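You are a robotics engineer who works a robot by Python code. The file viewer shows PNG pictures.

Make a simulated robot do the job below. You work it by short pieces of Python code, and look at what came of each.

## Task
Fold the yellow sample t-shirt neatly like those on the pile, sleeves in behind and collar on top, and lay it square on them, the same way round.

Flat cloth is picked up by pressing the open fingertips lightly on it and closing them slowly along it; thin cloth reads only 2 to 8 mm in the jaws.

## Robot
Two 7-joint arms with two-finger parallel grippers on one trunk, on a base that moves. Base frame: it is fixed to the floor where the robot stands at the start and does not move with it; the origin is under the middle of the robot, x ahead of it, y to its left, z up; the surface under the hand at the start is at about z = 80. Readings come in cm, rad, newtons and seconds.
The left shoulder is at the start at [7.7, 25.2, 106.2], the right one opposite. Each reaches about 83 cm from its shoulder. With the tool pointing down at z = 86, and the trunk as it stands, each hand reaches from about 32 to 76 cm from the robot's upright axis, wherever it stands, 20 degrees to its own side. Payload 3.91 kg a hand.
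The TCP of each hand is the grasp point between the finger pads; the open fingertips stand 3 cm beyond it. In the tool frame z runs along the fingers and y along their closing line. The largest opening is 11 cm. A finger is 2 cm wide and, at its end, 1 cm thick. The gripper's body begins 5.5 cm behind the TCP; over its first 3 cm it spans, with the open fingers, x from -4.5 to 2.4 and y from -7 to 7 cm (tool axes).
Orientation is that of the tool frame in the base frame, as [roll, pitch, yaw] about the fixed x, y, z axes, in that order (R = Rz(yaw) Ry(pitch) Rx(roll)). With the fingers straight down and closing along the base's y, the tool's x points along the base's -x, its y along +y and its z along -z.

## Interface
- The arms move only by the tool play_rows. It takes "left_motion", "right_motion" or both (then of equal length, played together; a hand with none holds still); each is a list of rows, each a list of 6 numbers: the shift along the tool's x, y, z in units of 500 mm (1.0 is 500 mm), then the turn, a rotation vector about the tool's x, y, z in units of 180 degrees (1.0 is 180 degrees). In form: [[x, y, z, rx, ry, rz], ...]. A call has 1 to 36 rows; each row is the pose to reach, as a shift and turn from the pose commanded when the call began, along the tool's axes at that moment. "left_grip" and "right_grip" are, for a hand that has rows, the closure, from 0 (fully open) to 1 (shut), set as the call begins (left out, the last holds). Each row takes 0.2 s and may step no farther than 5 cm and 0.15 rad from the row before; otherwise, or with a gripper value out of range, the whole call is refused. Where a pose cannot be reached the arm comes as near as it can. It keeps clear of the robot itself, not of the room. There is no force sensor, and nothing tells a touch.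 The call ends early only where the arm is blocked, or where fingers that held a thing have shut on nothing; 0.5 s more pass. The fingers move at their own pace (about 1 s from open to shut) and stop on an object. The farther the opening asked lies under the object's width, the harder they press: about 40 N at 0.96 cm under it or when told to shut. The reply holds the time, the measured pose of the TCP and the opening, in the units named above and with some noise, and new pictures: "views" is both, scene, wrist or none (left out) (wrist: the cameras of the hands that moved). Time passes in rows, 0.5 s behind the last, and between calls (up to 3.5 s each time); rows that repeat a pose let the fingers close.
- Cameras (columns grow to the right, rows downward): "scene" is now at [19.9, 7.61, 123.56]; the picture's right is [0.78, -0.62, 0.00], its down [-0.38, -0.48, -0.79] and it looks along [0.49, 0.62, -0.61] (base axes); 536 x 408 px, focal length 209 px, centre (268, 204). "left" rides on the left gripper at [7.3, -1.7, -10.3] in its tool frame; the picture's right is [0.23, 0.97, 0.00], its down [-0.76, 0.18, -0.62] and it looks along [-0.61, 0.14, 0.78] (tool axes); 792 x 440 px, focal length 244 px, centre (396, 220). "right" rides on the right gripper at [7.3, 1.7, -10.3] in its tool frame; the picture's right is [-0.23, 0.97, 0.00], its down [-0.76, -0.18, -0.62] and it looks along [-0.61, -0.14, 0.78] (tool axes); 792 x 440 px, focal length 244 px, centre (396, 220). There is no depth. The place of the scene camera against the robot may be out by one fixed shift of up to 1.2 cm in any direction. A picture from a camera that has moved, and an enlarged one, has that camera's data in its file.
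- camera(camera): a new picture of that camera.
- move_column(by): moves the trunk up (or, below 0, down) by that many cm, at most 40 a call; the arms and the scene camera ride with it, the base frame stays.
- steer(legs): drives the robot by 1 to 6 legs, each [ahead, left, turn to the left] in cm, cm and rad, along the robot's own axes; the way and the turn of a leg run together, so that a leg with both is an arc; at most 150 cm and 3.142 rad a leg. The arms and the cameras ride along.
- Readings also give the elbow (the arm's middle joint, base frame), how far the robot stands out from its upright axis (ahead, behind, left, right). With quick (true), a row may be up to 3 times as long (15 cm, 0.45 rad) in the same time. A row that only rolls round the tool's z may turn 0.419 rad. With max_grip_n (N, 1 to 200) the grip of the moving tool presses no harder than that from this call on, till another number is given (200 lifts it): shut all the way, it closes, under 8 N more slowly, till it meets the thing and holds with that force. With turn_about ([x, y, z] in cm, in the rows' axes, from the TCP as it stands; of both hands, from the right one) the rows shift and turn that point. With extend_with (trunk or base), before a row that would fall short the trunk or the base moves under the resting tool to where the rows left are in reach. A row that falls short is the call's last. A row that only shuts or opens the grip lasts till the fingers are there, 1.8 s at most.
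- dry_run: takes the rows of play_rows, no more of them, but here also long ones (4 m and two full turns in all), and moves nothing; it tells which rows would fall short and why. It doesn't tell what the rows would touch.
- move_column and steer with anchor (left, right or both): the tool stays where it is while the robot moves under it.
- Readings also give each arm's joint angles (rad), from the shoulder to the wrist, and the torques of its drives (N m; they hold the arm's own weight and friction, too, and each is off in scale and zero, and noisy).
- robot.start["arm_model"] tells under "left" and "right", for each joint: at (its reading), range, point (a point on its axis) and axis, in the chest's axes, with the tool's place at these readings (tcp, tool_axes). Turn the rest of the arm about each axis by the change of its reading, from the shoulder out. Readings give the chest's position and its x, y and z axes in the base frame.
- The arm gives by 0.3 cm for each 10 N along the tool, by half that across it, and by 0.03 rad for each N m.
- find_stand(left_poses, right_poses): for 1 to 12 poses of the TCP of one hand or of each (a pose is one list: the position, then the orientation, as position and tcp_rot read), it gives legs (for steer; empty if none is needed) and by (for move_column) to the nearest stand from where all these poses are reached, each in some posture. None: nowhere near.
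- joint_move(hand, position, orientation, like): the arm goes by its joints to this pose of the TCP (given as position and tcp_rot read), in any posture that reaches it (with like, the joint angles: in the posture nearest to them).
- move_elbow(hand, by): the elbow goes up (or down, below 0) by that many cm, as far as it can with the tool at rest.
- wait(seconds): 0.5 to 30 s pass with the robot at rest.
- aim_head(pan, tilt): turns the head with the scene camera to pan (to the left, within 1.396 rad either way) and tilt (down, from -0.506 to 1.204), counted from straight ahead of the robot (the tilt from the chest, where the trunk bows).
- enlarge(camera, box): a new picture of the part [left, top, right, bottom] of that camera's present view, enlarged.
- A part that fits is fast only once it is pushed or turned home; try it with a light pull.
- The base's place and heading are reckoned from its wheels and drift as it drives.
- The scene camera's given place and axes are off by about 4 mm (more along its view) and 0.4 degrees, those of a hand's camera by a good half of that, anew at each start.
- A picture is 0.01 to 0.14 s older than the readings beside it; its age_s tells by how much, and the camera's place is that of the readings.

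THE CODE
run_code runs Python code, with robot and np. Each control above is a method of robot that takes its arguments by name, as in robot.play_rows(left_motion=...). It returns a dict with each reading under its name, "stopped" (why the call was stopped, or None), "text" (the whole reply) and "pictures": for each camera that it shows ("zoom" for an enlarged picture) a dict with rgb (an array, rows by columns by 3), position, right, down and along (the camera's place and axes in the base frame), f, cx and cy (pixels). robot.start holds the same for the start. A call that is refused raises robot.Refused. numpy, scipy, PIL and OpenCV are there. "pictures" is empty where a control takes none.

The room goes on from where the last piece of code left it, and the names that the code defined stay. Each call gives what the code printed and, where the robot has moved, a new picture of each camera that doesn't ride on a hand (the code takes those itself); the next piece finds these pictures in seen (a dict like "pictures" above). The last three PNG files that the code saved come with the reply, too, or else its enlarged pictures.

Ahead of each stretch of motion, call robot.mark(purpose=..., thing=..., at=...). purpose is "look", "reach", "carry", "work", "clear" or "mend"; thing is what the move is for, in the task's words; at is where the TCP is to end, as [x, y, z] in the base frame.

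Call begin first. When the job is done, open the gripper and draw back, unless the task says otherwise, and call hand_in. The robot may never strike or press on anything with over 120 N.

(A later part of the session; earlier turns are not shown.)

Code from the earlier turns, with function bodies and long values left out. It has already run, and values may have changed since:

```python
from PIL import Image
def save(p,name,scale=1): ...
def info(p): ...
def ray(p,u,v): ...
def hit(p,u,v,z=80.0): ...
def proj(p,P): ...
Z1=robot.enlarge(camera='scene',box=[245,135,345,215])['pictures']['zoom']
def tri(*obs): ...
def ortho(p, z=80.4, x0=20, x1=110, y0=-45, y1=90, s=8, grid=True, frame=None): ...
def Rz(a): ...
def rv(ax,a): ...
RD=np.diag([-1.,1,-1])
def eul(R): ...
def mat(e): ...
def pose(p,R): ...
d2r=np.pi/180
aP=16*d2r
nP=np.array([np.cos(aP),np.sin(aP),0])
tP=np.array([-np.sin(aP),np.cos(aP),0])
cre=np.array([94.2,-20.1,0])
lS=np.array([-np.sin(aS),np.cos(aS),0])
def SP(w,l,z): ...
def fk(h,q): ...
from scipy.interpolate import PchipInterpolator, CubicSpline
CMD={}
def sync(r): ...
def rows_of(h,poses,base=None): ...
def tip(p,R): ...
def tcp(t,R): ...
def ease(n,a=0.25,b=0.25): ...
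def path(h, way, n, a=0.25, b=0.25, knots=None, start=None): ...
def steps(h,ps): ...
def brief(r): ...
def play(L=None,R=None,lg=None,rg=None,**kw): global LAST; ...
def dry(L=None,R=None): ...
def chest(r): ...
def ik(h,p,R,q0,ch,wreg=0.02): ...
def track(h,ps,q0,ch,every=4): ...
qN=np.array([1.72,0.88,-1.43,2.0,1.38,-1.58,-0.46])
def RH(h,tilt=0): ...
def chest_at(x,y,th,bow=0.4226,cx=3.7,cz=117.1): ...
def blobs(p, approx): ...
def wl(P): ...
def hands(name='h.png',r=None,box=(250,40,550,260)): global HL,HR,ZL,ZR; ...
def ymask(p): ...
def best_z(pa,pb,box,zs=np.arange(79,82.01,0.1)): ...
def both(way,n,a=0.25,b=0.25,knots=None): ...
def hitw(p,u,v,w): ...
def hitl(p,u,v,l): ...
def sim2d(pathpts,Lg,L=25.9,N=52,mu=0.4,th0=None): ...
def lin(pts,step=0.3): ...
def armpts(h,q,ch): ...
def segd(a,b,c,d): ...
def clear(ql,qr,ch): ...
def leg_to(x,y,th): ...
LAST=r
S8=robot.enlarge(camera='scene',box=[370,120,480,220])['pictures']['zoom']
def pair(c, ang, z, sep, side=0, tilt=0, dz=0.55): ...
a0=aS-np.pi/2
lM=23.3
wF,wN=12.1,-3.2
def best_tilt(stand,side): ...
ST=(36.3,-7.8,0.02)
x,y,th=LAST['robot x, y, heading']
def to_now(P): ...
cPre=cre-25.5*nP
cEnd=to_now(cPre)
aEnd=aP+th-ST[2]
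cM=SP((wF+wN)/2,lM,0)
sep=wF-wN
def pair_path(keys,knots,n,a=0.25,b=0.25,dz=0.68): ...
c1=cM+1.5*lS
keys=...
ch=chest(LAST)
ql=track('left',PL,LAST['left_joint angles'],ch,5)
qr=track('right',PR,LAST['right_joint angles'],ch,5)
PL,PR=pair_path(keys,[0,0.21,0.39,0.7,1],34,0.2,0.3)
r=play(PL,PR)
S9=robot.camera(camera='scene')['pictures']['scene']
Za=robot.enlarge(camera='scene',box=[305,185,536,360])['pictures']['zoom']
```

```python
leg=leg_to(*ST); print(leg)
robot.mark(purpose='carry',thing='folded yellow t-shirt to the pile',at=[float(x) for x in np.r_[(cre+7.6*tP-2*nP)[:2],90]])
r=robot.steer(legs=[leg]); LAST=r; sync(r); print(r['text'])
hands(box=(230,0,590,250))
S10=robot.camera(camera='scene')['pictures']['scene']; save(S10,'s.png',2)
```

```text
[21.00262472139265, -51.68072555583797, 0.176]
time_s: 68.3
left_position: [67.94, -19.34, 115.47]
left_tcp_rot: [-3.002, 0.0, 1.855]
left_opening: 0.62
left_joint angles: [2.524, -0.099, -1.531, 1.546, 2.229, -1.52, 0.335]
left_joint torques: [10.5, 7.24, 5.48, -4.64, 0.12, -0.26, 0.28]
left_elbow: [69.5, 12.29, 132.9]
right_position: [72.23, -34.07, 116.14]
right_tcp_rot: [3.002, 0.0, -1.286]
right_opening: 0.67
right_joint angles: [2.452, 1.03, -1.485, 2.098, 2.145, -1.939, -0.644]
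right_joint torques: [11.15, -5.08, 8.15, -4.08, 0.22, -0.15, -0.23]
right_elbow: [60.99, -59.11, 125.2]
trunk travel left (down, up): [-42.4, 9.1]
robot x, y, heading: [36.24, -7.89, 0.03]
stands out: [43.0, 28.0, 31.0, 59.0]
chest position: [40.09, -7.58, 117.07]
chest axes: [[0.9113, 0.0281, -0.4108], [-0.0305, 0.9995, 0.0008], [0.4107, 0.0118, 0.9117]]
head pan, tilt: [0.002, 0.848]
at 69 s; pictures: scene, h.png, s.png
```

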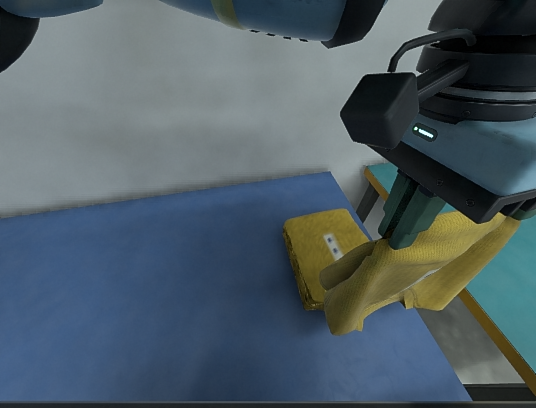

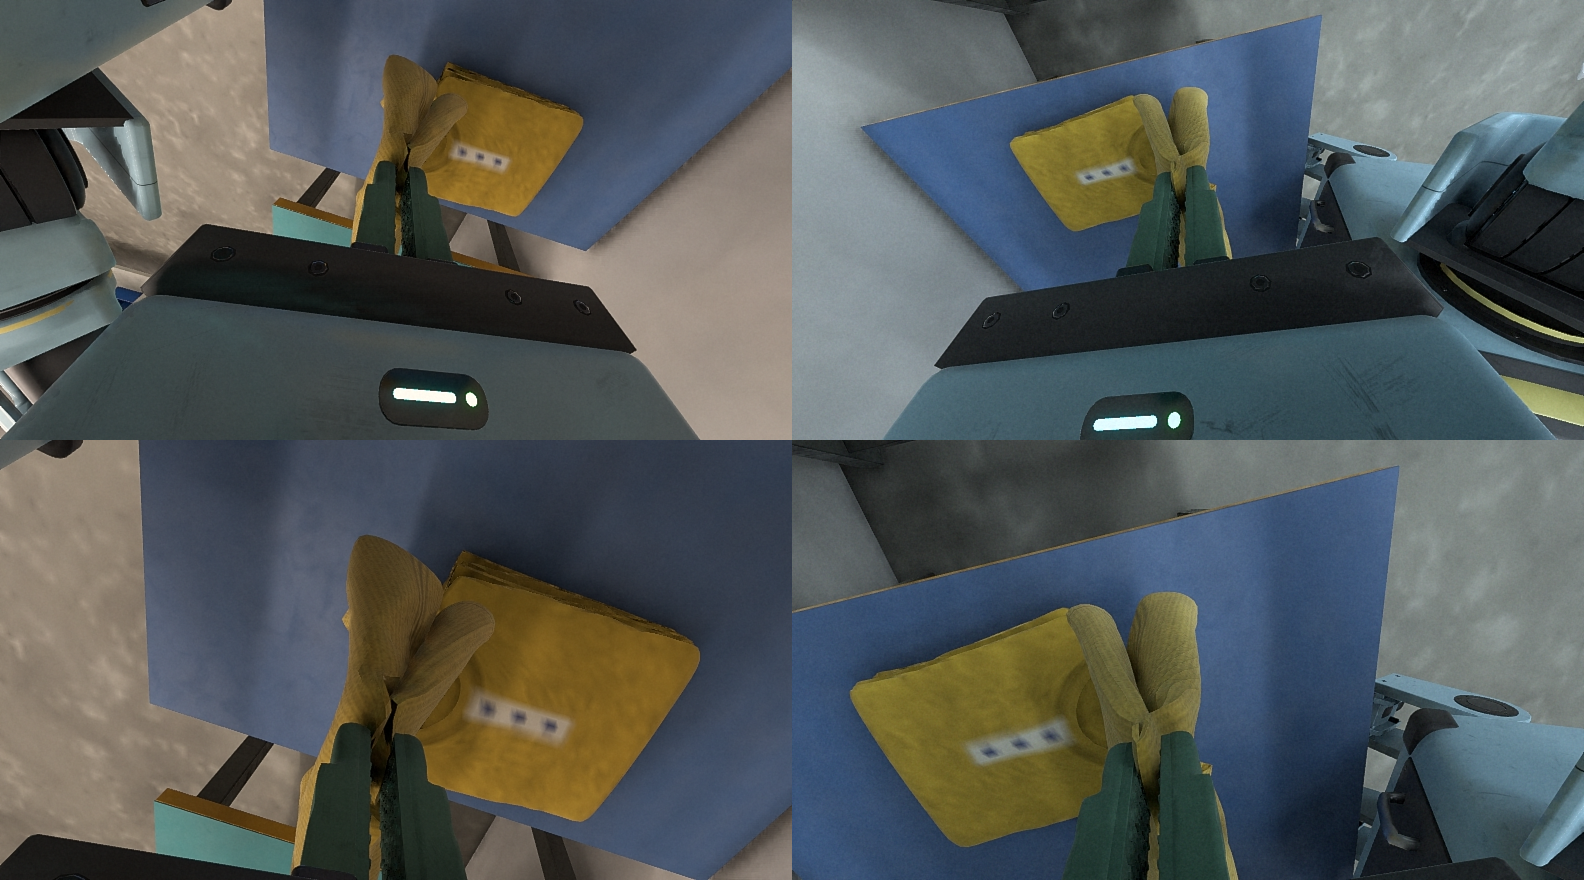

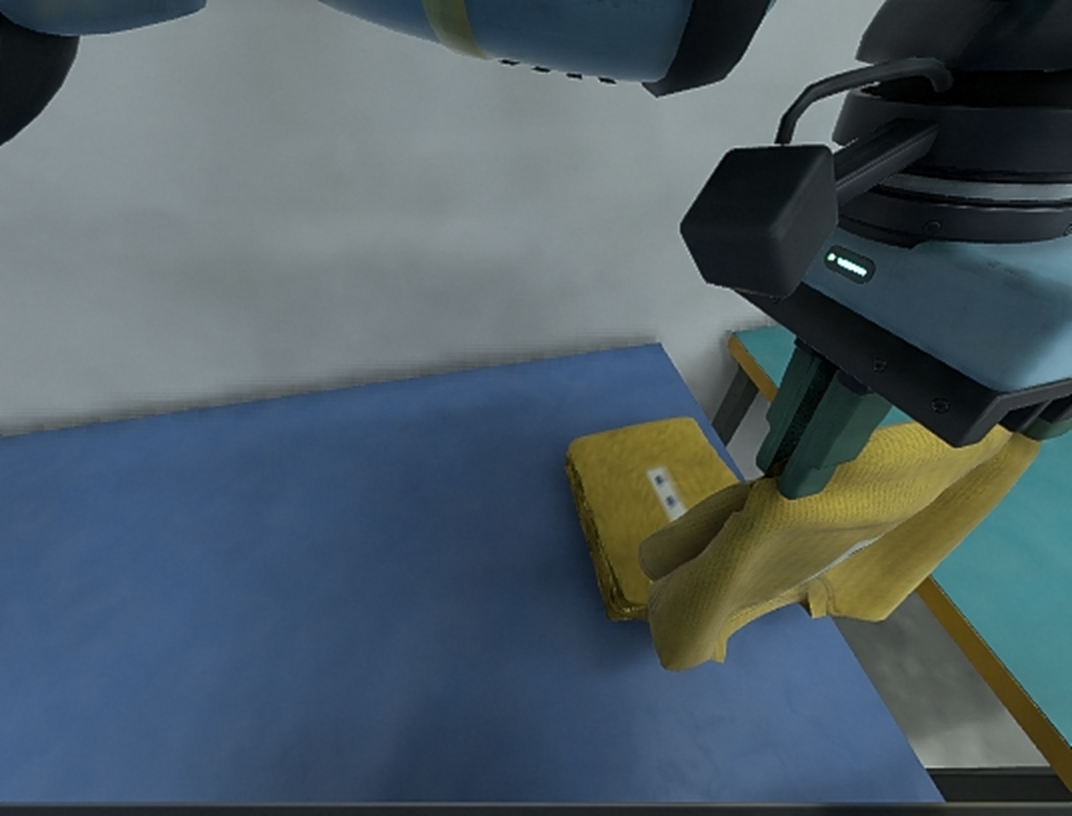

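```python
ZS=robot.enlarge(camera='scene',box=[265,195,405,330])['pictures']['zoom']
for nm,a,b in [('b3',(551,727),(990,752)),('b2',(519,718),(1020,744)),('b1',(488,709),(1051,736))]:
    X,e=tri((ZL,a[0],a[1]-440),(ZR,b[0]-792,b[1]-440)); print(nm,X,e)
X,e=tri((HL,587,251),(HR,862-792,127)); print('table corner',X,e)
FP=(np.array([83.3,-22.8]),aP)
kw=dict(z=85.6,x0=-20,x1=18,y0=-15,y1=15,s=17,frame=FP)
Image.fromarray(np.hstack([ortho(ZL,**kw),ortho(ZR,**kw),ortho(ZS,**kw)])).save('o.png')
Image.fromarray(np.hstack([ortho(Z1,**kw),ortho(S8,**kw)])).save('o2.png')
ZLp,ZRp=ZL,ZR
```

```text
b3 [ 84.35 -20.88  85.9 ] [array([4. , 1.7]), array([ 3.8, -1.6])]
b2 [ 81.31 -21.75  85.97] [array([4.3, 1.8]), array([ 4.1, -1.6])]
b1 [ 78.28 -22.57  86.04] [array([3.8, 1.4]), array([ 3.6, -1.3])]
table corner [117.95 -27.48  80.54] [array([2.5, 1.8]), array([ 5. , -1.4])]
at 69 s; pictures: o.png, o2.png
```

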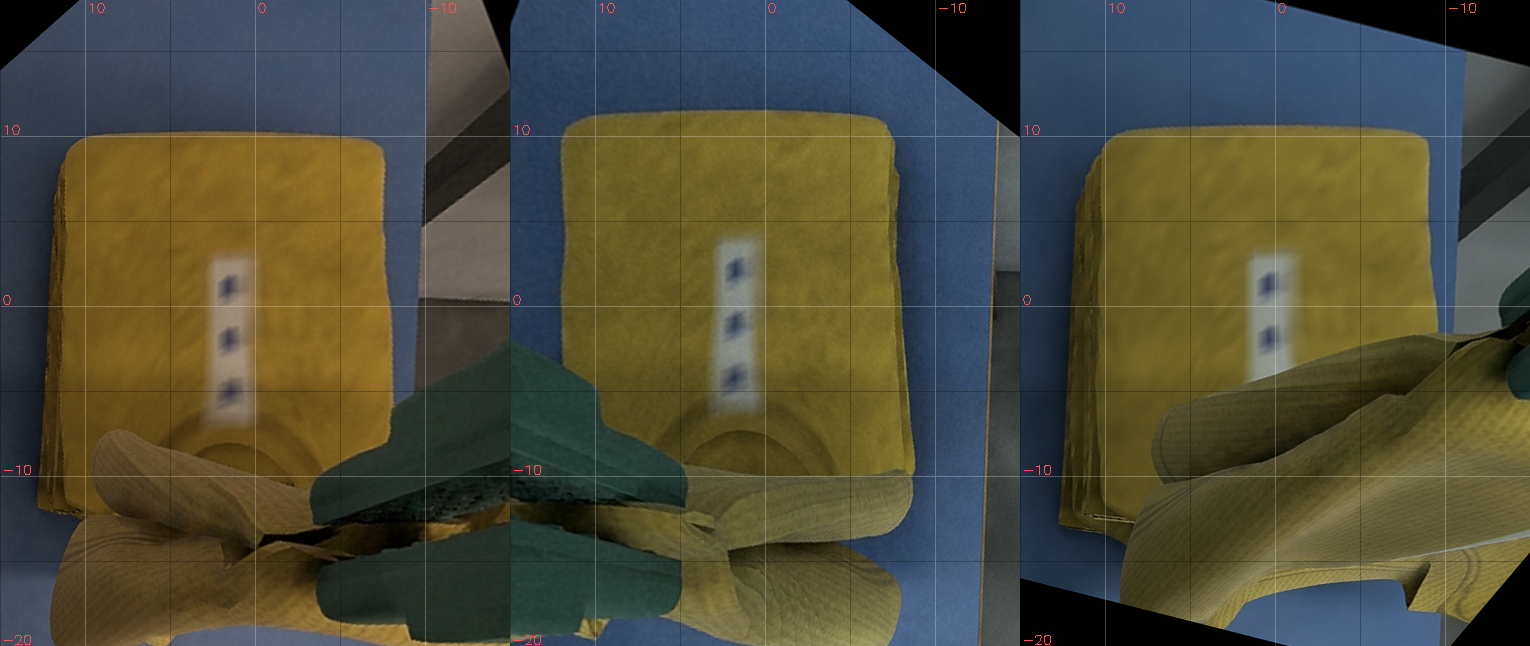

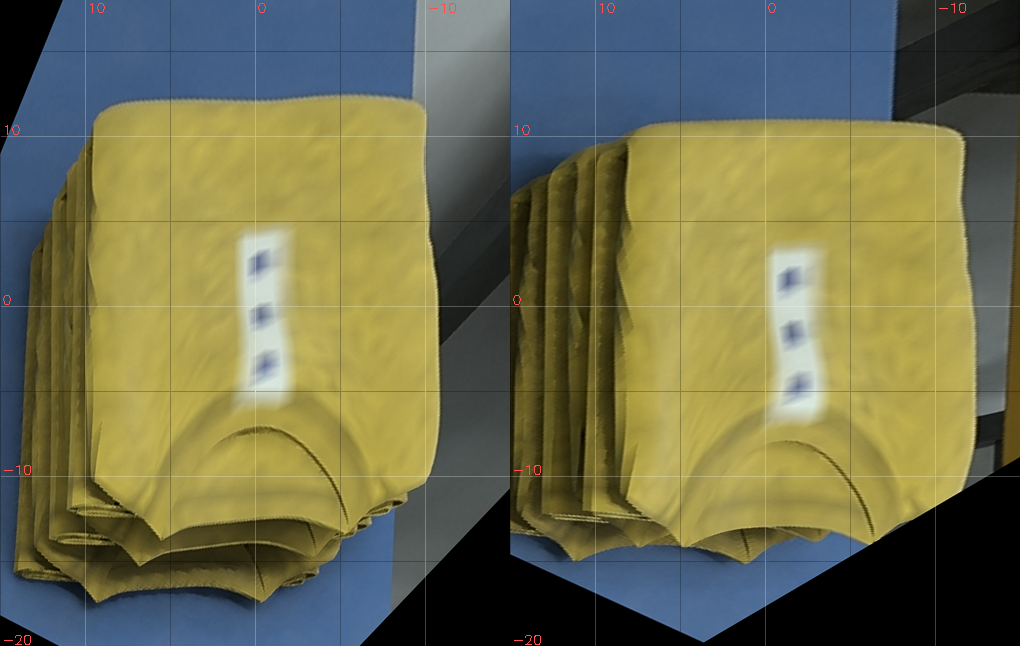

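```python
OP=np.array([83.3,-22.8,0])
def PP(n,t,z): return OP+n*nP+t*tP+np.array([0,0,z])
def nt(P): P=np.array(P)-OP; return np.round([P@nP,P@tP,P[2]],2)
print([nt(tip(*CMD[h])) for h in CMD])
def RP(h,tilt,ang=aP):
    sgn=1 if h=='left' else -1
    return rv(tP,tilt*d2r)@Rz(ang-sgn*np.pi/2)@RD
DN={'left':-0.4,'right':0.4}; DZ={'left':0,'right':0.66}; TC=1.3
def lay(way,n,a=0.25,b=0.25,knots=None):
    return [path(h,[(PP(nn+DN[h],TC+(sep/2 if h=='left' else -sep/2),z+DZ[h]),RP(h,t)) for nn,z,t in way],n,a,b,knots) for h in ('left','right')]
way=[(-18.6,110,8),(-19.8,107.3,8),(-18.3,105.2,8),(-13,104.4,8),(-7,100.2,10)]
PL,PR=lay(way,20,0.25,0.25)
print(steps('left',PL),steps('right',PR))
rest=[(0,94,15),(5.5,89.5,19),(8,87.6,21),(12,88.5,10)]
KL=[tcp(PP(nn+DN['left'],TC+sep/2,z),RP('left',t)) for nn,z,t in rest]; KR=[tcp(PP(nn+DN['right'],TC-sep/2,z+0.66),RP('right',t)) for nn,z,t in rest]
dry(PL+KL,PR+KR)
ch=chest(LAST); track('left',KL,qN,ch,1); track('right',KR,qN,ch,1)
```

```text
[array([-14.23,   7.56, 112.5 ]), array([-14.17,  -7.78, 113.17])]
(np.float64(1.62), 0.008) (np.float64(1.55), 0.008)
every row is in reach
0 [ 1.83 -0.01 -1.38  1.33  1.63 -1.72  0.02] 0.0 0.0 [ 74.  16. 111.]
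1 [ 1.79 -0.06 -1.4   0.99  1.61 -1.7  -0.26] 0.0 0.0 [ 74.  14. 110.]
2 [ 1.78 -0.14 -1.4   0.76  1.61 -1.7  -0.42] 0.0 0.0 [ 73.  11. 110.]
3 [ 1.83 -0.12 -1.45  0.79  1.52 -1.63 -0.42] 0.0 0.0 [ 74.  12. 111.]
0 [ 1.86  0.68 -1.38  1.62  1.64 -1.88 -0.86] 0.0 0.0 [ 71. -50. 113.]
1 [ 1.83  0.48 -1.44  1.24  1.58 -1.86 -1.05] 0.0 0.0 [ 74. -45. 112.]
2 [ 1.82  0.37 -1.47  1.    1.55 -1.85 -1.18] 0.0 0.0 [ 75. -41. 111.]
3 [ 1.84  0.37 -1.45  1.02  1.48 -1.72 -1.18] 0.0 0.0 [ 75. -41. 112.]
at 69 s; pictures: scene
```

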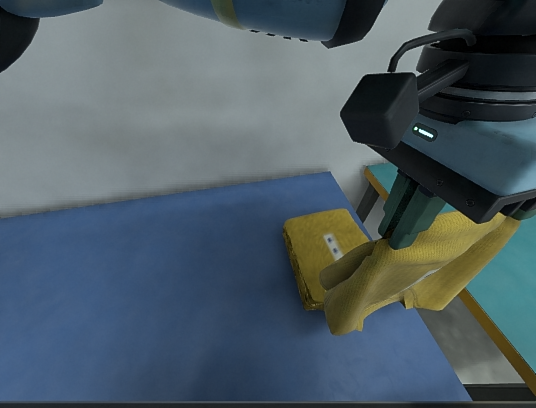

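```python
robot.mark(purpose='carry',thing='folded yellow t-shirt onto the pile',at=[float(x) for x in KL[2][0]])
r=play(PL,PR); 
def briefP(r):
    print('t',r['time_s'],r['stopped'])
    for h in ('left','right'):
        p=np.array(r[h+'_position']);R=mat(r[h+'_tcp_rot']); print(h,nt(tip(p,R)),'err',np.round(p-CMD[h][0],2),'open',r[h+'_opening'],r[h+'_joint angles'])
briefP(r)
hands(box=(230,0,590,250))
ZS=robot.enlarge(camera='scene',box=[260,180,480,350])['pictures']['zoom']; save(ZS,'s.png',2)
```

```text
t 73.7 None
left [ -7.39   9.   100.22] err [-0.01  0.05  0.03] open 0.62 [2.32, -0.019, -1.738, 1.585, 2.068, -1.361, 0.19]
right [ -6.63  -6.2  100.94] err [-0.07  0.14  0.08] open 0.67 [2.21, 0.888, -1.634, 1.974, 1.868, -1.728, -0.723]
at 74 s; pictures: scene, h.png, s.png
```

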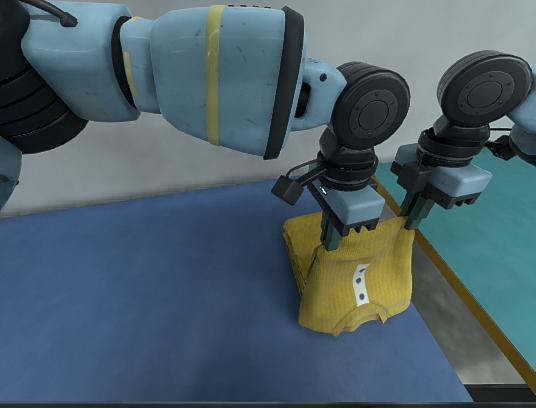

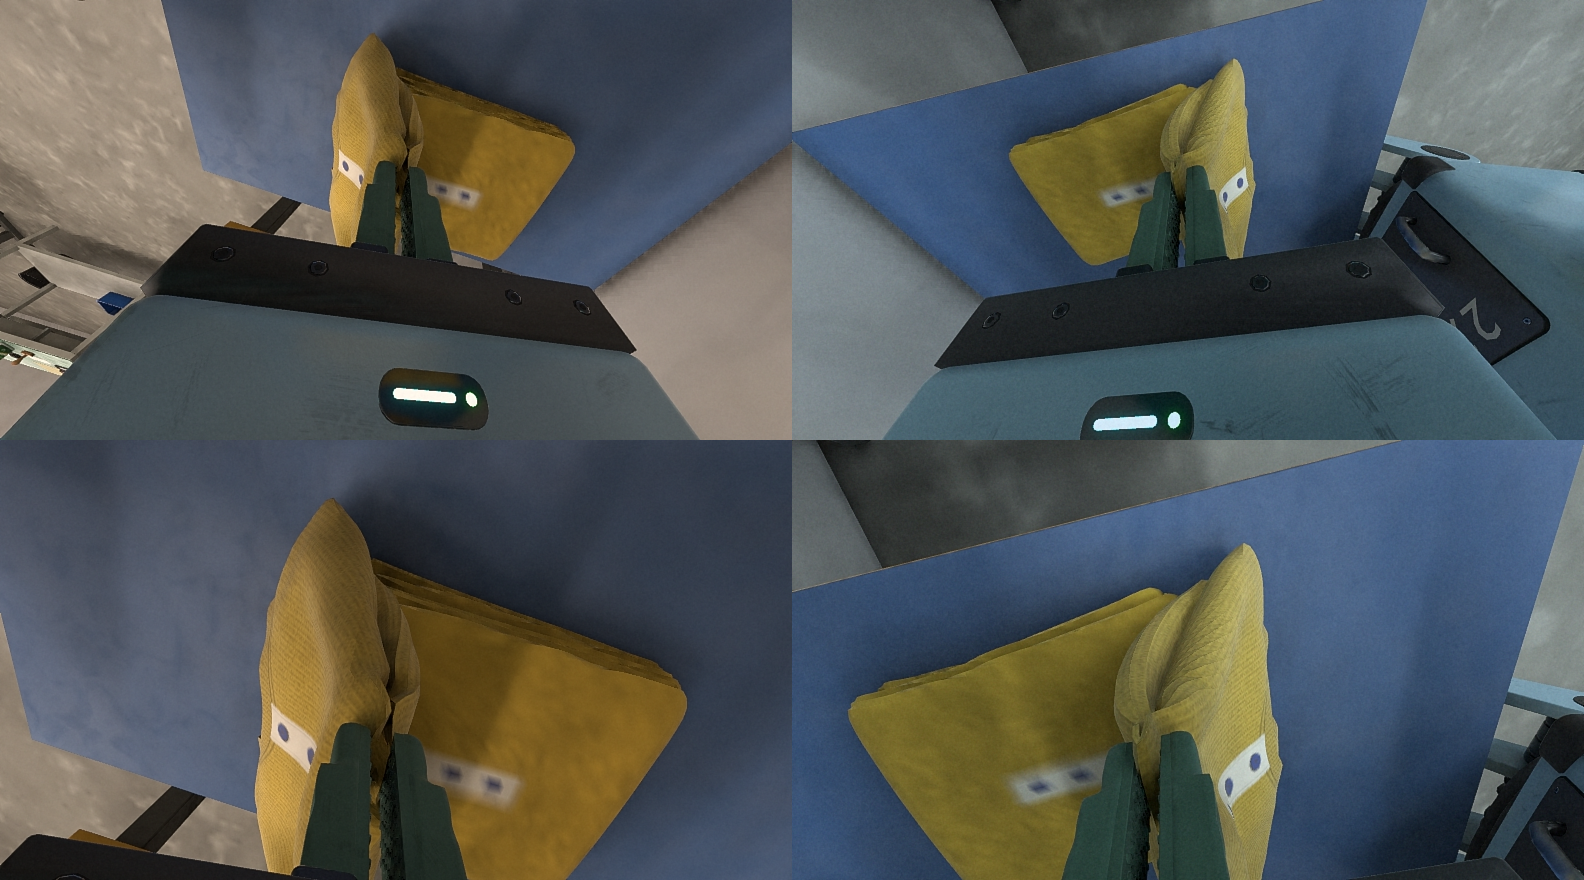

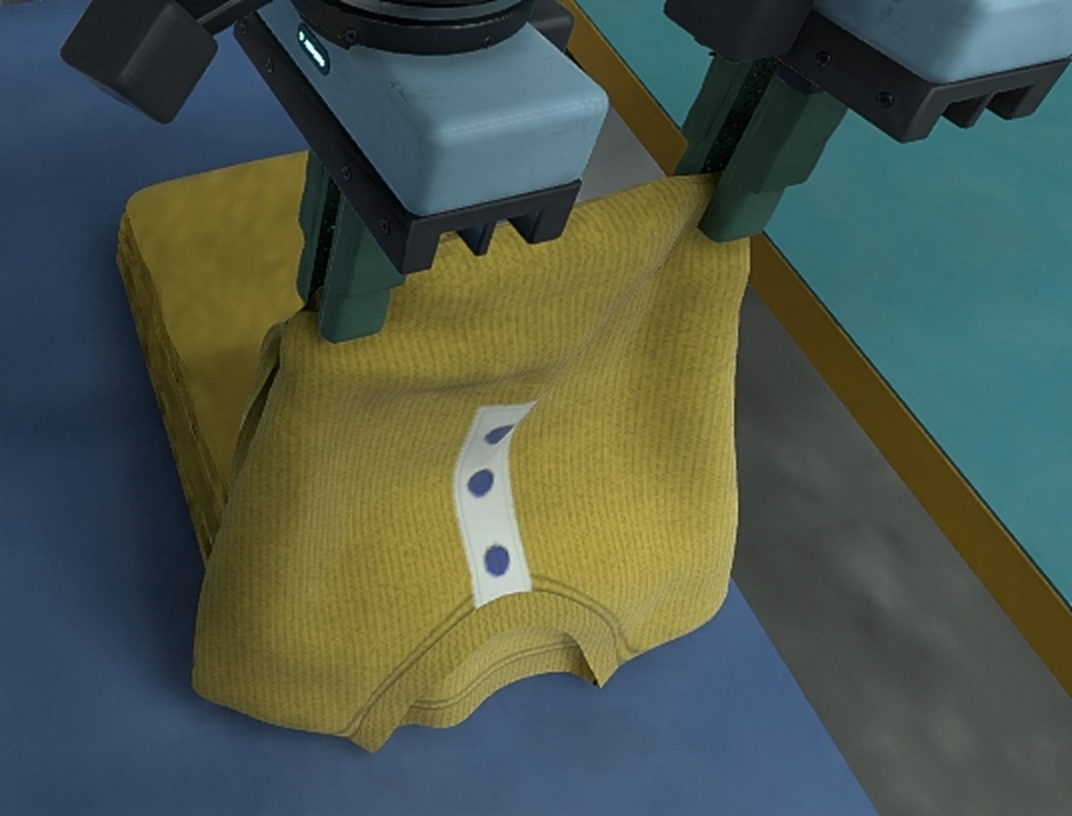

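```python
way=[(-1.5,96,13),(4.2,91.2,18)]
PL,PR=lay(way,12,0.25,0.4)
r=play(PL,PR); briefP(r)
hands(box=(200,0,600,250))
ZS=robot.enlarge(camera='scene',box=[250,170,450,330])['pictures']['zoom']; save(ZS,'s.png',2)
kw=dict(z=86.3,x0=-22,x1=16,y0=-14,y1=16,s=17,frame=FP)
Image.fromarray(np.hstack([ortho(HL,**kw),ortho(HR,**kw),ortho(ZS,**kw)])).save('o.png')
```

```text
t 77.0 None
left [ 3.78  9.05 91.24] err [-0.05  0.08  0.04] open 0.62 [2.051, -0.052, -1.82, 1.089, 2.051, -1.45, -0.25]
right [ 4.59 -6.22 91.93] err [-0.05  0.11  0.08] open 0.67 [2.016, 0.538, -1.717, 1.342, 1.785, -1.709, -1.018]
at 77 s; pictures: scene, h.png, s.png, o.png
```

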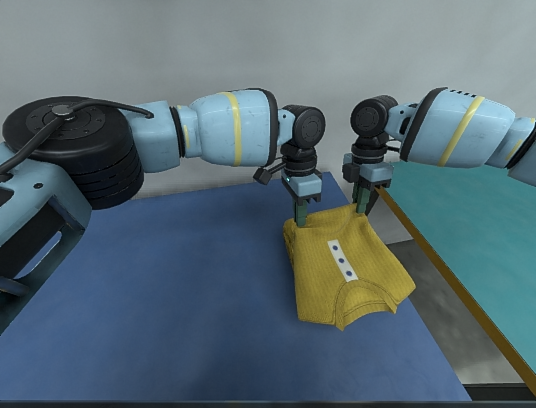

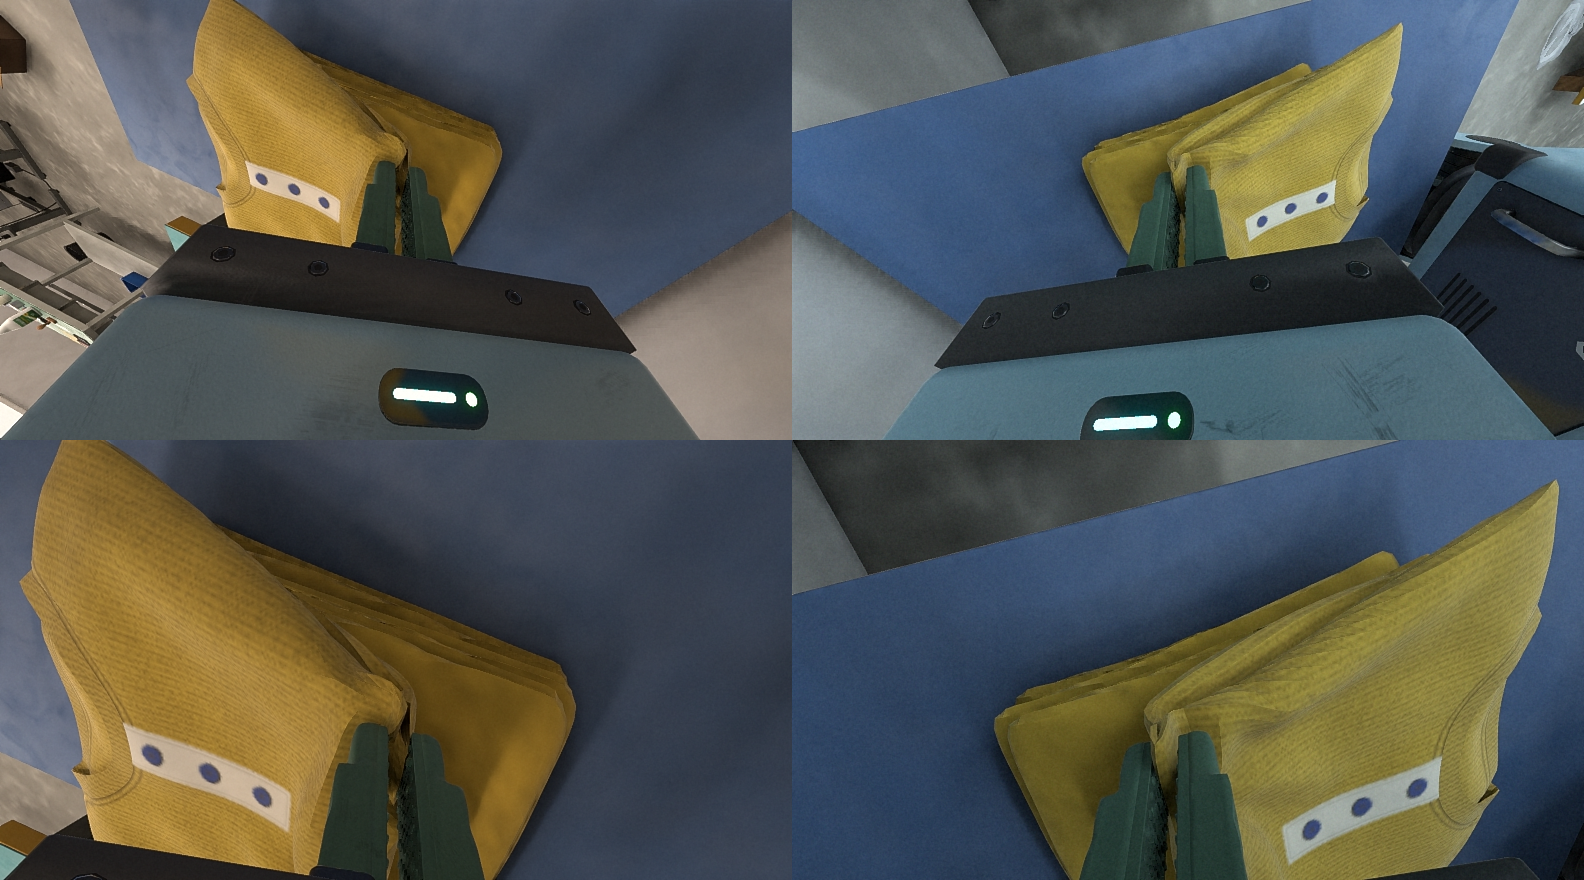

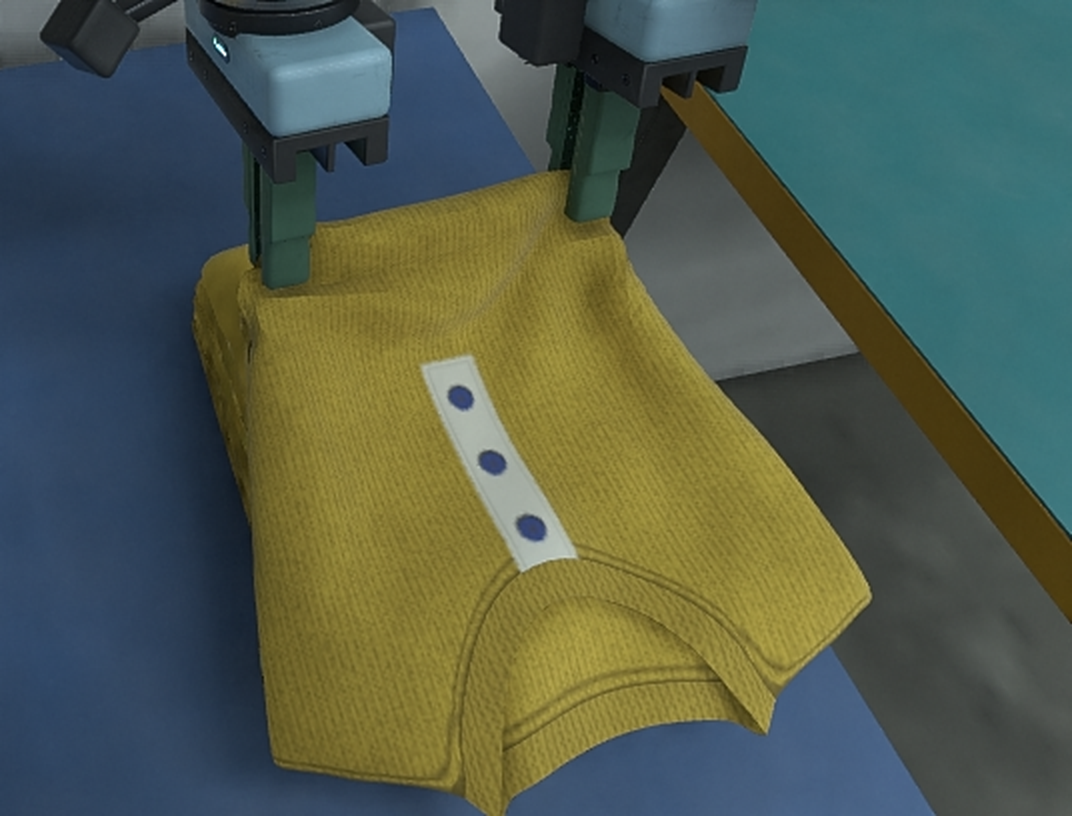

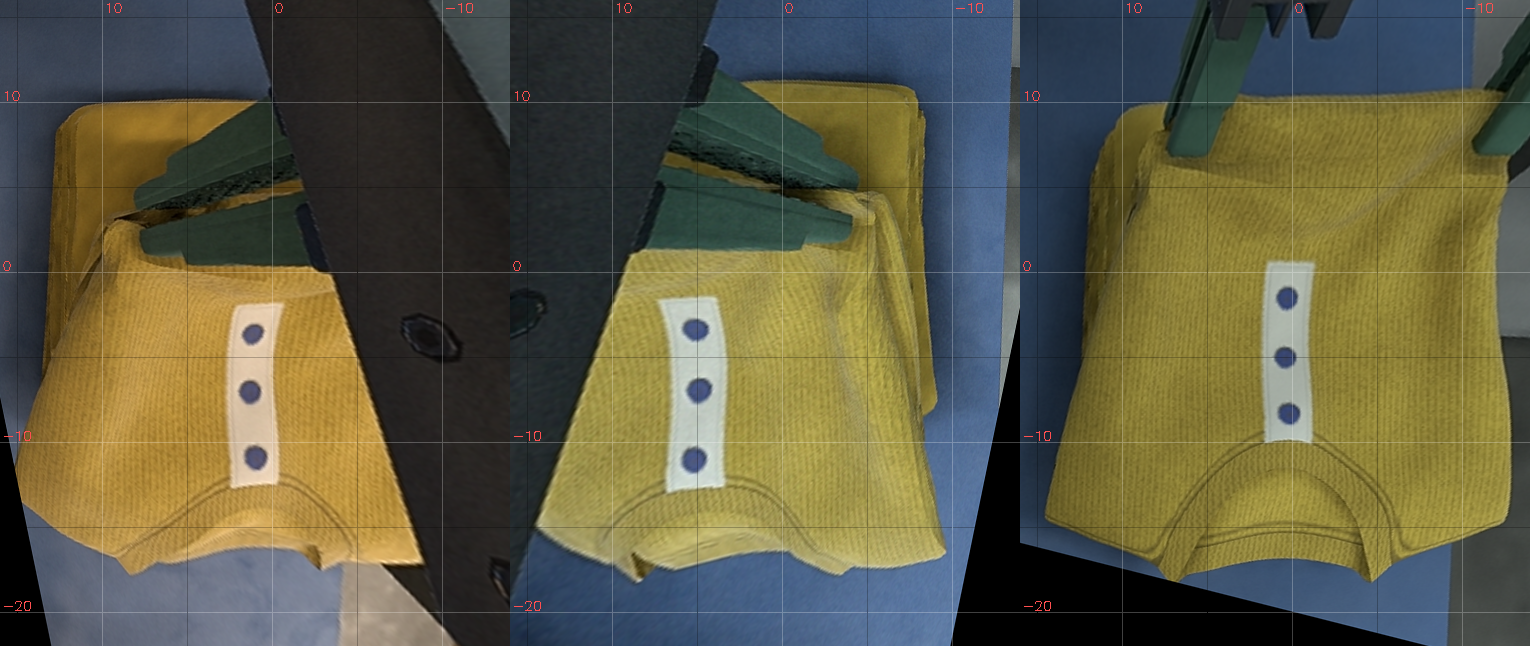

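```python
T={}
for nm,obs in dict(shL=[(ZS,275/2,765/2),(HR,1328-792,0)],shR=[(ZS,871/2,597/2),(HR,1401-792,23)],colL=[(ZS,497/2,815/2),(HL,188,80),(HR,1368-792,198)],colR=[(ZS,769/2,735/2),(HL,216,186),(HR,1392-792,98)],
   b1=[(ZS,531/2,527/2),(HL,261,178),(HR,1322-792,198)],b2=[(ZS,492/2,462/2),(HL,294,189),(HR,1290-792,208)],b3=[(ZS,460/2,397/2),(HL,323,202),(HR,1262-792,221)]).items():
    if nm=='shL': continue
    X,e=tri(*obs); print(nm,nt(X),e)
for z in (86,88,90): print(z,nt(hit(ZS,275/2,765/2,z)),nt(hit(ZS,871/2,597/2,z)),nt(hit(HL,208,0,z)))
Za=robot.enlarge(camera='left',box=[270,30,520,200])['pictures']['zoom']; save(Za,'za.png',2)
Zb=robot.enlarge(camera='right',box=[275,15,625,215])['pictures']['zoom']; save(Zb,'zb.png',2)
Zc=robot.enlarge(camera='scene',box=[275,205,365,340])['pictures']['zoom']; save(Zc,'zc.png',2)
```

```text
shR [-14.75 -10.34  88.17] [array([-8.4, -0.9]), array([ 8.8, -8.8])]
colL [-17.97   7.85  86.34] [array([-11.3,   0.5]), array([-2.4,  6.6]), array([ 0.8, -2.2])]
colR [-18.22  -3.78  86.03] [array([-12.5,   3.4]), array([-1.5,  5.4]), array([ 3.1, -3.8])]
b1 [-8.91  2.39 88.77] [array([-11.1,   1.2]), array([-1.8,  6.3]), array([ 2.7, -3.9])]
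b2 [-5.64  2.38 88.41] [array([-10.2,   0.8]), array([-1. ,  6.2]), array([ 3.2, -4. ])]
b3 [-2.46  2.39 88.65] [array([-9.4,  1.1]), array([-0.3,  6.8]), array([ 3.5, -4. ])]
86 [-14.44  14.51  86.  ] [-14.6  -12.63  86.  ] [-14.04  14.69  86.  ]
88 [-14.8   14.87  88.  ] [-14.95 -11.1   88.  ] [-11.84  14.87  88.  ]
90 [-15.16  15.24  90.  ] [-15.31  -9.58  90.  ] [-9.65 15.05 90.  ]
at 77 s; pictures: za.png, zb.png, zc.png
```

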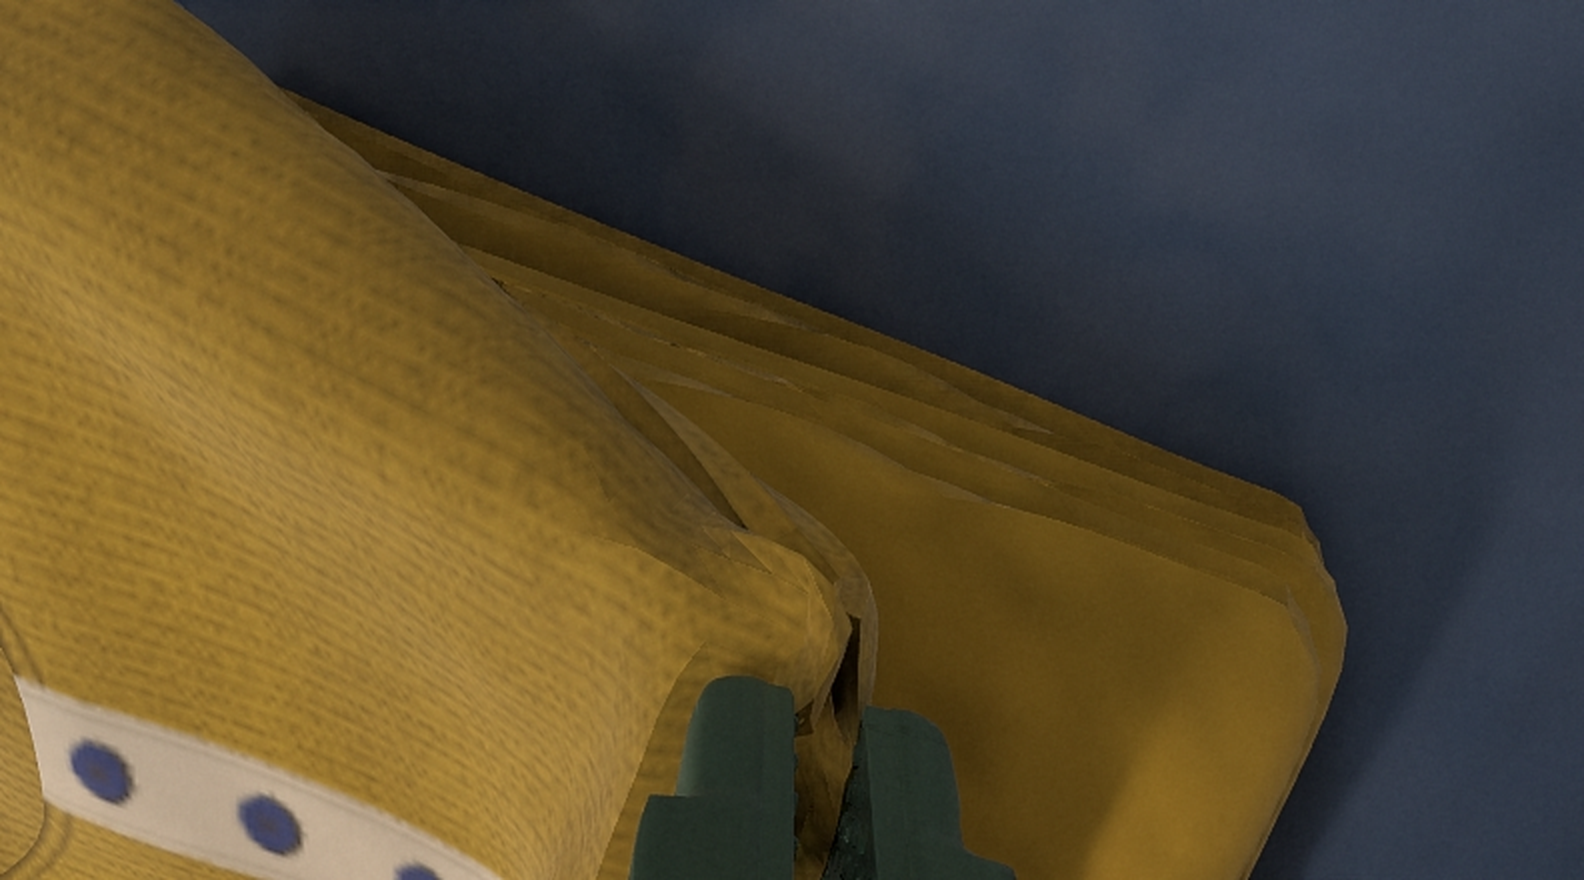

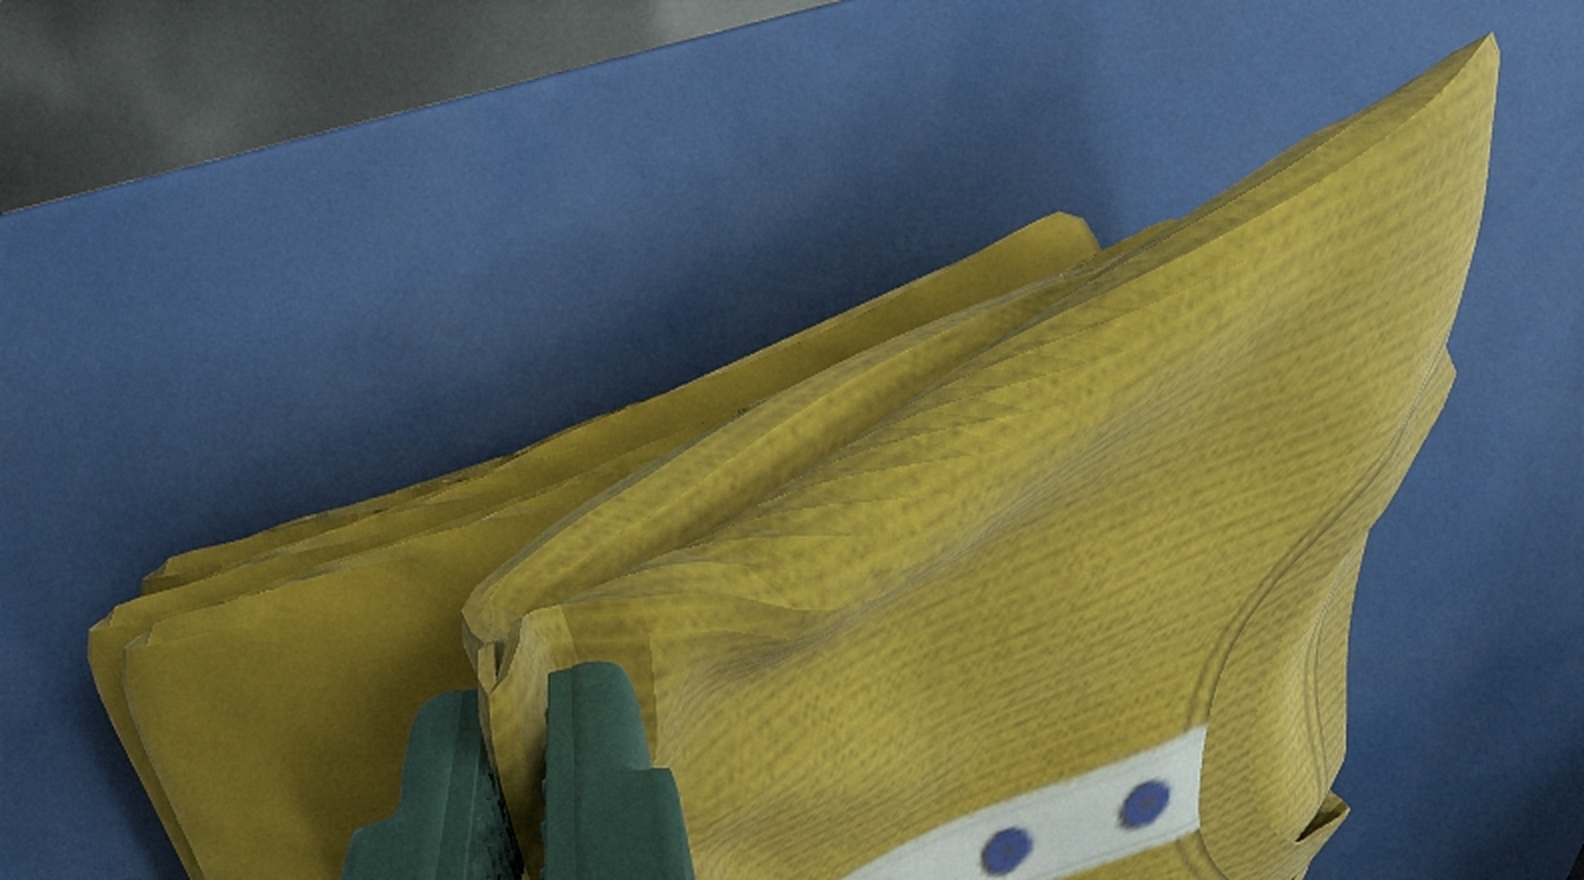

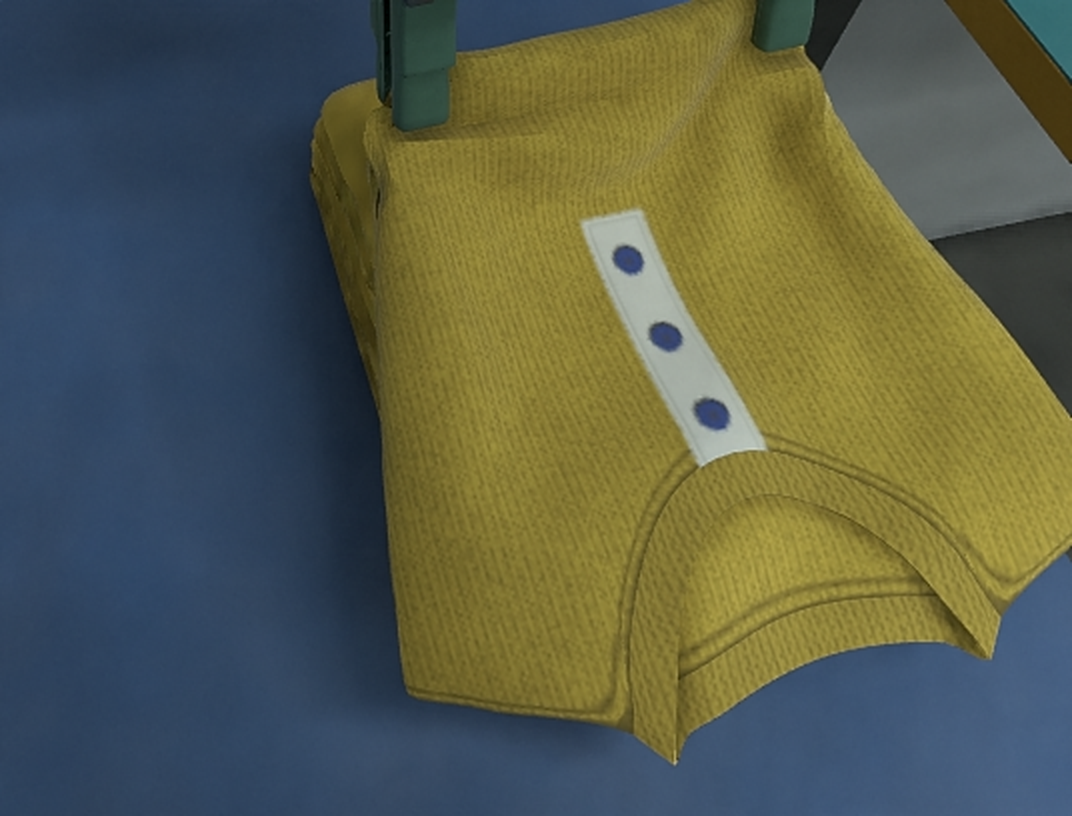

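```python
import shutil,os,sys,importlib.util
print(os.cpu_count(),sys.version)
print({t:shutil.which(t) for t in ('gcc','cc','g++','clang','tcc')})
print({m:bool(importlib.util.find_spec(m)) for m in ('numba','matplotlib','torch','jax')})
```

```text
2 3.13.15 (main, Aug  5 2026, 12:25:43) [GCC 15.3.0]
{'gcc': None, 'cc': None, 'g++': None, 'clang': None, 'tcc': None}
{'numba': False, 'matplotlib': False, 'torch': False, 'jax': False}
at 77 s; pictures: none, as the robot has not moved
```

```python
def PH(h,n,z,tilt,half=7.4,tc=TC):   # tilt>0: fingers toward the robot; tilt<0: fingers pointing away
    return tcp(PP(n,tc+(half if h=='left' else -half),z),RP(h,tilt))
keysA=[(-22,88,-62),(-14.3,86.5,-62),(-3,100,-45),(10,108,-35),(0,100,-45),(-11,88.5,-60),(-20,91,-60)]
for stand in [(18,-8,0.03),(18,-12,0.03),(20,-10,0.03),(22,-10,0.03),(18,-12,-0.1),(16,-14,0.0),(20,-12,0.12)]:
    c2=chest_at(*stand); print(stand,'leg at',(Rz(-stand[2])@np.array([49-stand[0],-40-stand[1],0]))[:2].round(0))
    for h in ('left','right'):
        q=np.array([1.4,0.6,-1.6,2.2,0.2,-1.2,0.2]); o=[]
        for k in keysA:
            q,e1,e2,el=ik(h,*PH(h,*k),q,c2); o.append((round(float(e1),1),round(float(q[3]),2),round(float(q[1]),2),round(float(q[5]),2)))
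        print('  ',h,o)
print(robot.find_stand(left_poses=[pose(*PH('left',*k)) for k in keysA],right_poses=[pose(*PH('right',*k)) for k in keysA])['text'])
```

```text
(18, -8, 0.03) leg at [ 30. -33.]
   left [(0.0, 1.54, -0.33, -2.01), (0.0, 1.43, -0.26, -1.83), (0.0, 1.3, -0.32, -1.86), (0.6, 0.32, -0.4, -1.36), (0.0, 1.2, -0.15, -1.6), (0.0, 1.43, -0.26, -1.79), (0.0, 1.58, -0.37, -2.01)]
   right [(0.0, 2.42, 1.4, -0.82), (0.0, 2.19, 1.2, -0.78), (0.0, 1.87, 0.93, -1.03), (0.0, 1.0, 0.43, -1.23), (0.0, 1.75, 0.85, -1.06), (0.0, 2.14, 1.13, -0.79), (0.0, 2.43, 1.38, -0.83)]
(18, -12, 0.03) leg at [ 30. -29.]
   left [(0.0, 1.7, -0.22, -2.01), (0.0, 1.59, -0.16, -1.83), (0.0, 1.44, -0.24, -1.89), (0.0, 0.55, -0.36, -1.56), (0.0, 1.35, -0.22, -1.82), (0.0, 1.58, -0.14, -1.82), (0.0, 1.74, -0.24, -2.01)]
   right [(0.0, 2.44, 1.27, -0.97), (0.0, 2.2, 1.09, -0.9), (0.0, 1.87, 0.84, -1.09), (0.0, 0.97, 0.35, -1.25), (0.0, 1.74, 0.75, -1.12), (0.0, 2.14, 1.02, -0.91), (0.0, 2.45, 1.24, -0.99)]
(20, -10, 0.03) leg at [ 28. -31.]
   left [(0.0, 1.65, -0.28, -2.01), (0.0, 1.56, -0.22, -1.84), (0.0, 1.45, -0.32, -1.92), (0.0, 0.67, -0.39, -1.65), (0.0, 1.37, -0.29, -1.86), (0.0, 1.56, -0.2, -1.84), (0.0, 1.7, -0.31, -2.01)]
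   right [(0.0, 2.48, 1.36, -0.93), (0.0, 2.26, 1.17, -0.88), (0.0, 1.95, 0.92, -1.09), (0.0, 1.13, 0.46, -1.26), (0.0, 1.83, 0.84, -1.11), (0.0, 2.21, 1.11, -0.88), (0.0, 2.5, 1.35, -0.93)]
(22, -10, 0.03) leg at [ 26. -31.]
   left [(0.0, 1.68, -0.29, -2.01), (0.0, 1.61, -0.23, -1.85), (0.0, 1.53, -0.35, -1.96), (0.0, 0.85, -0.39, -1.75), (0.0, 1.45, -0.31, -1.9), (0.0, 1.61, -0.21, -1.87), (0.0, 1.73, -0.32, -2.01)]
   right [(0.4, 2.51, 1.39, -0.93), (0.0, 2.32, 1.2, -0.91), (0.0, 2.03, 0.95, -1.12), (0.0, 1.26, 0.51, -1.29), (0.0, 1.91, 0.87, -1.13), (0.0, 2.27, 1.14, -0.91), (1.1, 2.51, 1.38, -0.89)]
(18, -12, -0.1) leg at [ 34. -25.]
   left [(0.0, 1.78, -0.16, -2.01), (0.0, 1.7, -0.09, -1.84), (0.0, 1.6, -0.17, -1.97), (0.0, 0.92, -0.21, -1.77), (0.0, 1.51, -0.14, -1.91), (0.0, 1.69, -0.06, -1.85), (0.0, 1.83, -0.19, -2.01)]
   right [(0.0, 2.35, 1.1, -0.93), (0.0, 2.1, 0.91, -0.86), (0.0, 1.72, 0.63, -1.05), (0.0, 0.62, 0.06, -1.2), (0.0, 1.58, 0.53, -1.12), (0.0, 2.03, 0.82, -0.89), (0.0, 2.36, 1.04, -0.98)]
(16, -14, 0.0) leg at [ 33. -26.]
   left [(0.0, 1.75, -0.13, -2.01), (0.0, 1.63, -0.07, -1.82), (0.0, 1.46, -0.15, -1.88), (0.0, 0.52, -0.29, -1.53), (0.0, 1.36, -0.14, -1.8), (0.0, 1.62, -0.06, -1.8), (0.0, 1.79, -0.15, -2.01)]
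   right [(0.0, 2.37, 1.13, -1.0), (0.0, 2.12, 0.96, -0.91), (0.0, 1.74, 0.7, -1.08), (0.0, 0.66, 0.15, -1.21), (0.0, 1.6, 0.61, -1.13), (0.0, 2.05, 0.88, -0.93), (0.0, 2.38, 1.09, -1.03)]
(20, -12, 0.12) leg at [ 25. -31.]
   left [(0.0, 1.68, -0.27, -2.01), (0.0, 1.57, -0.22, -1.83), (0.0, 1.42, -0.32, -1.88), (0.0, 0.48, -0.4, -1.49), (0.0, 1.32, -0.18, -1.77), (0.0, 1.56, -0.18, -1.88), (0.0, 1.72, -0.29, -2.01)]
   right [(0.7, 2.51, 1.4, -1.0), (0.0, 2.33, 1.23, -0.97), (0.0, 2.04, 1.01, -1.15), (0.0, 1.26, 0.58, -1.31), (0.0, 1.92, 0.93, -1.16), (0.0, 2.28, 1.18, -0.95), (1.5, 2.51, 1.4, -0.94)]
legs: None
by: None
at 77 s; pictures: scene
```

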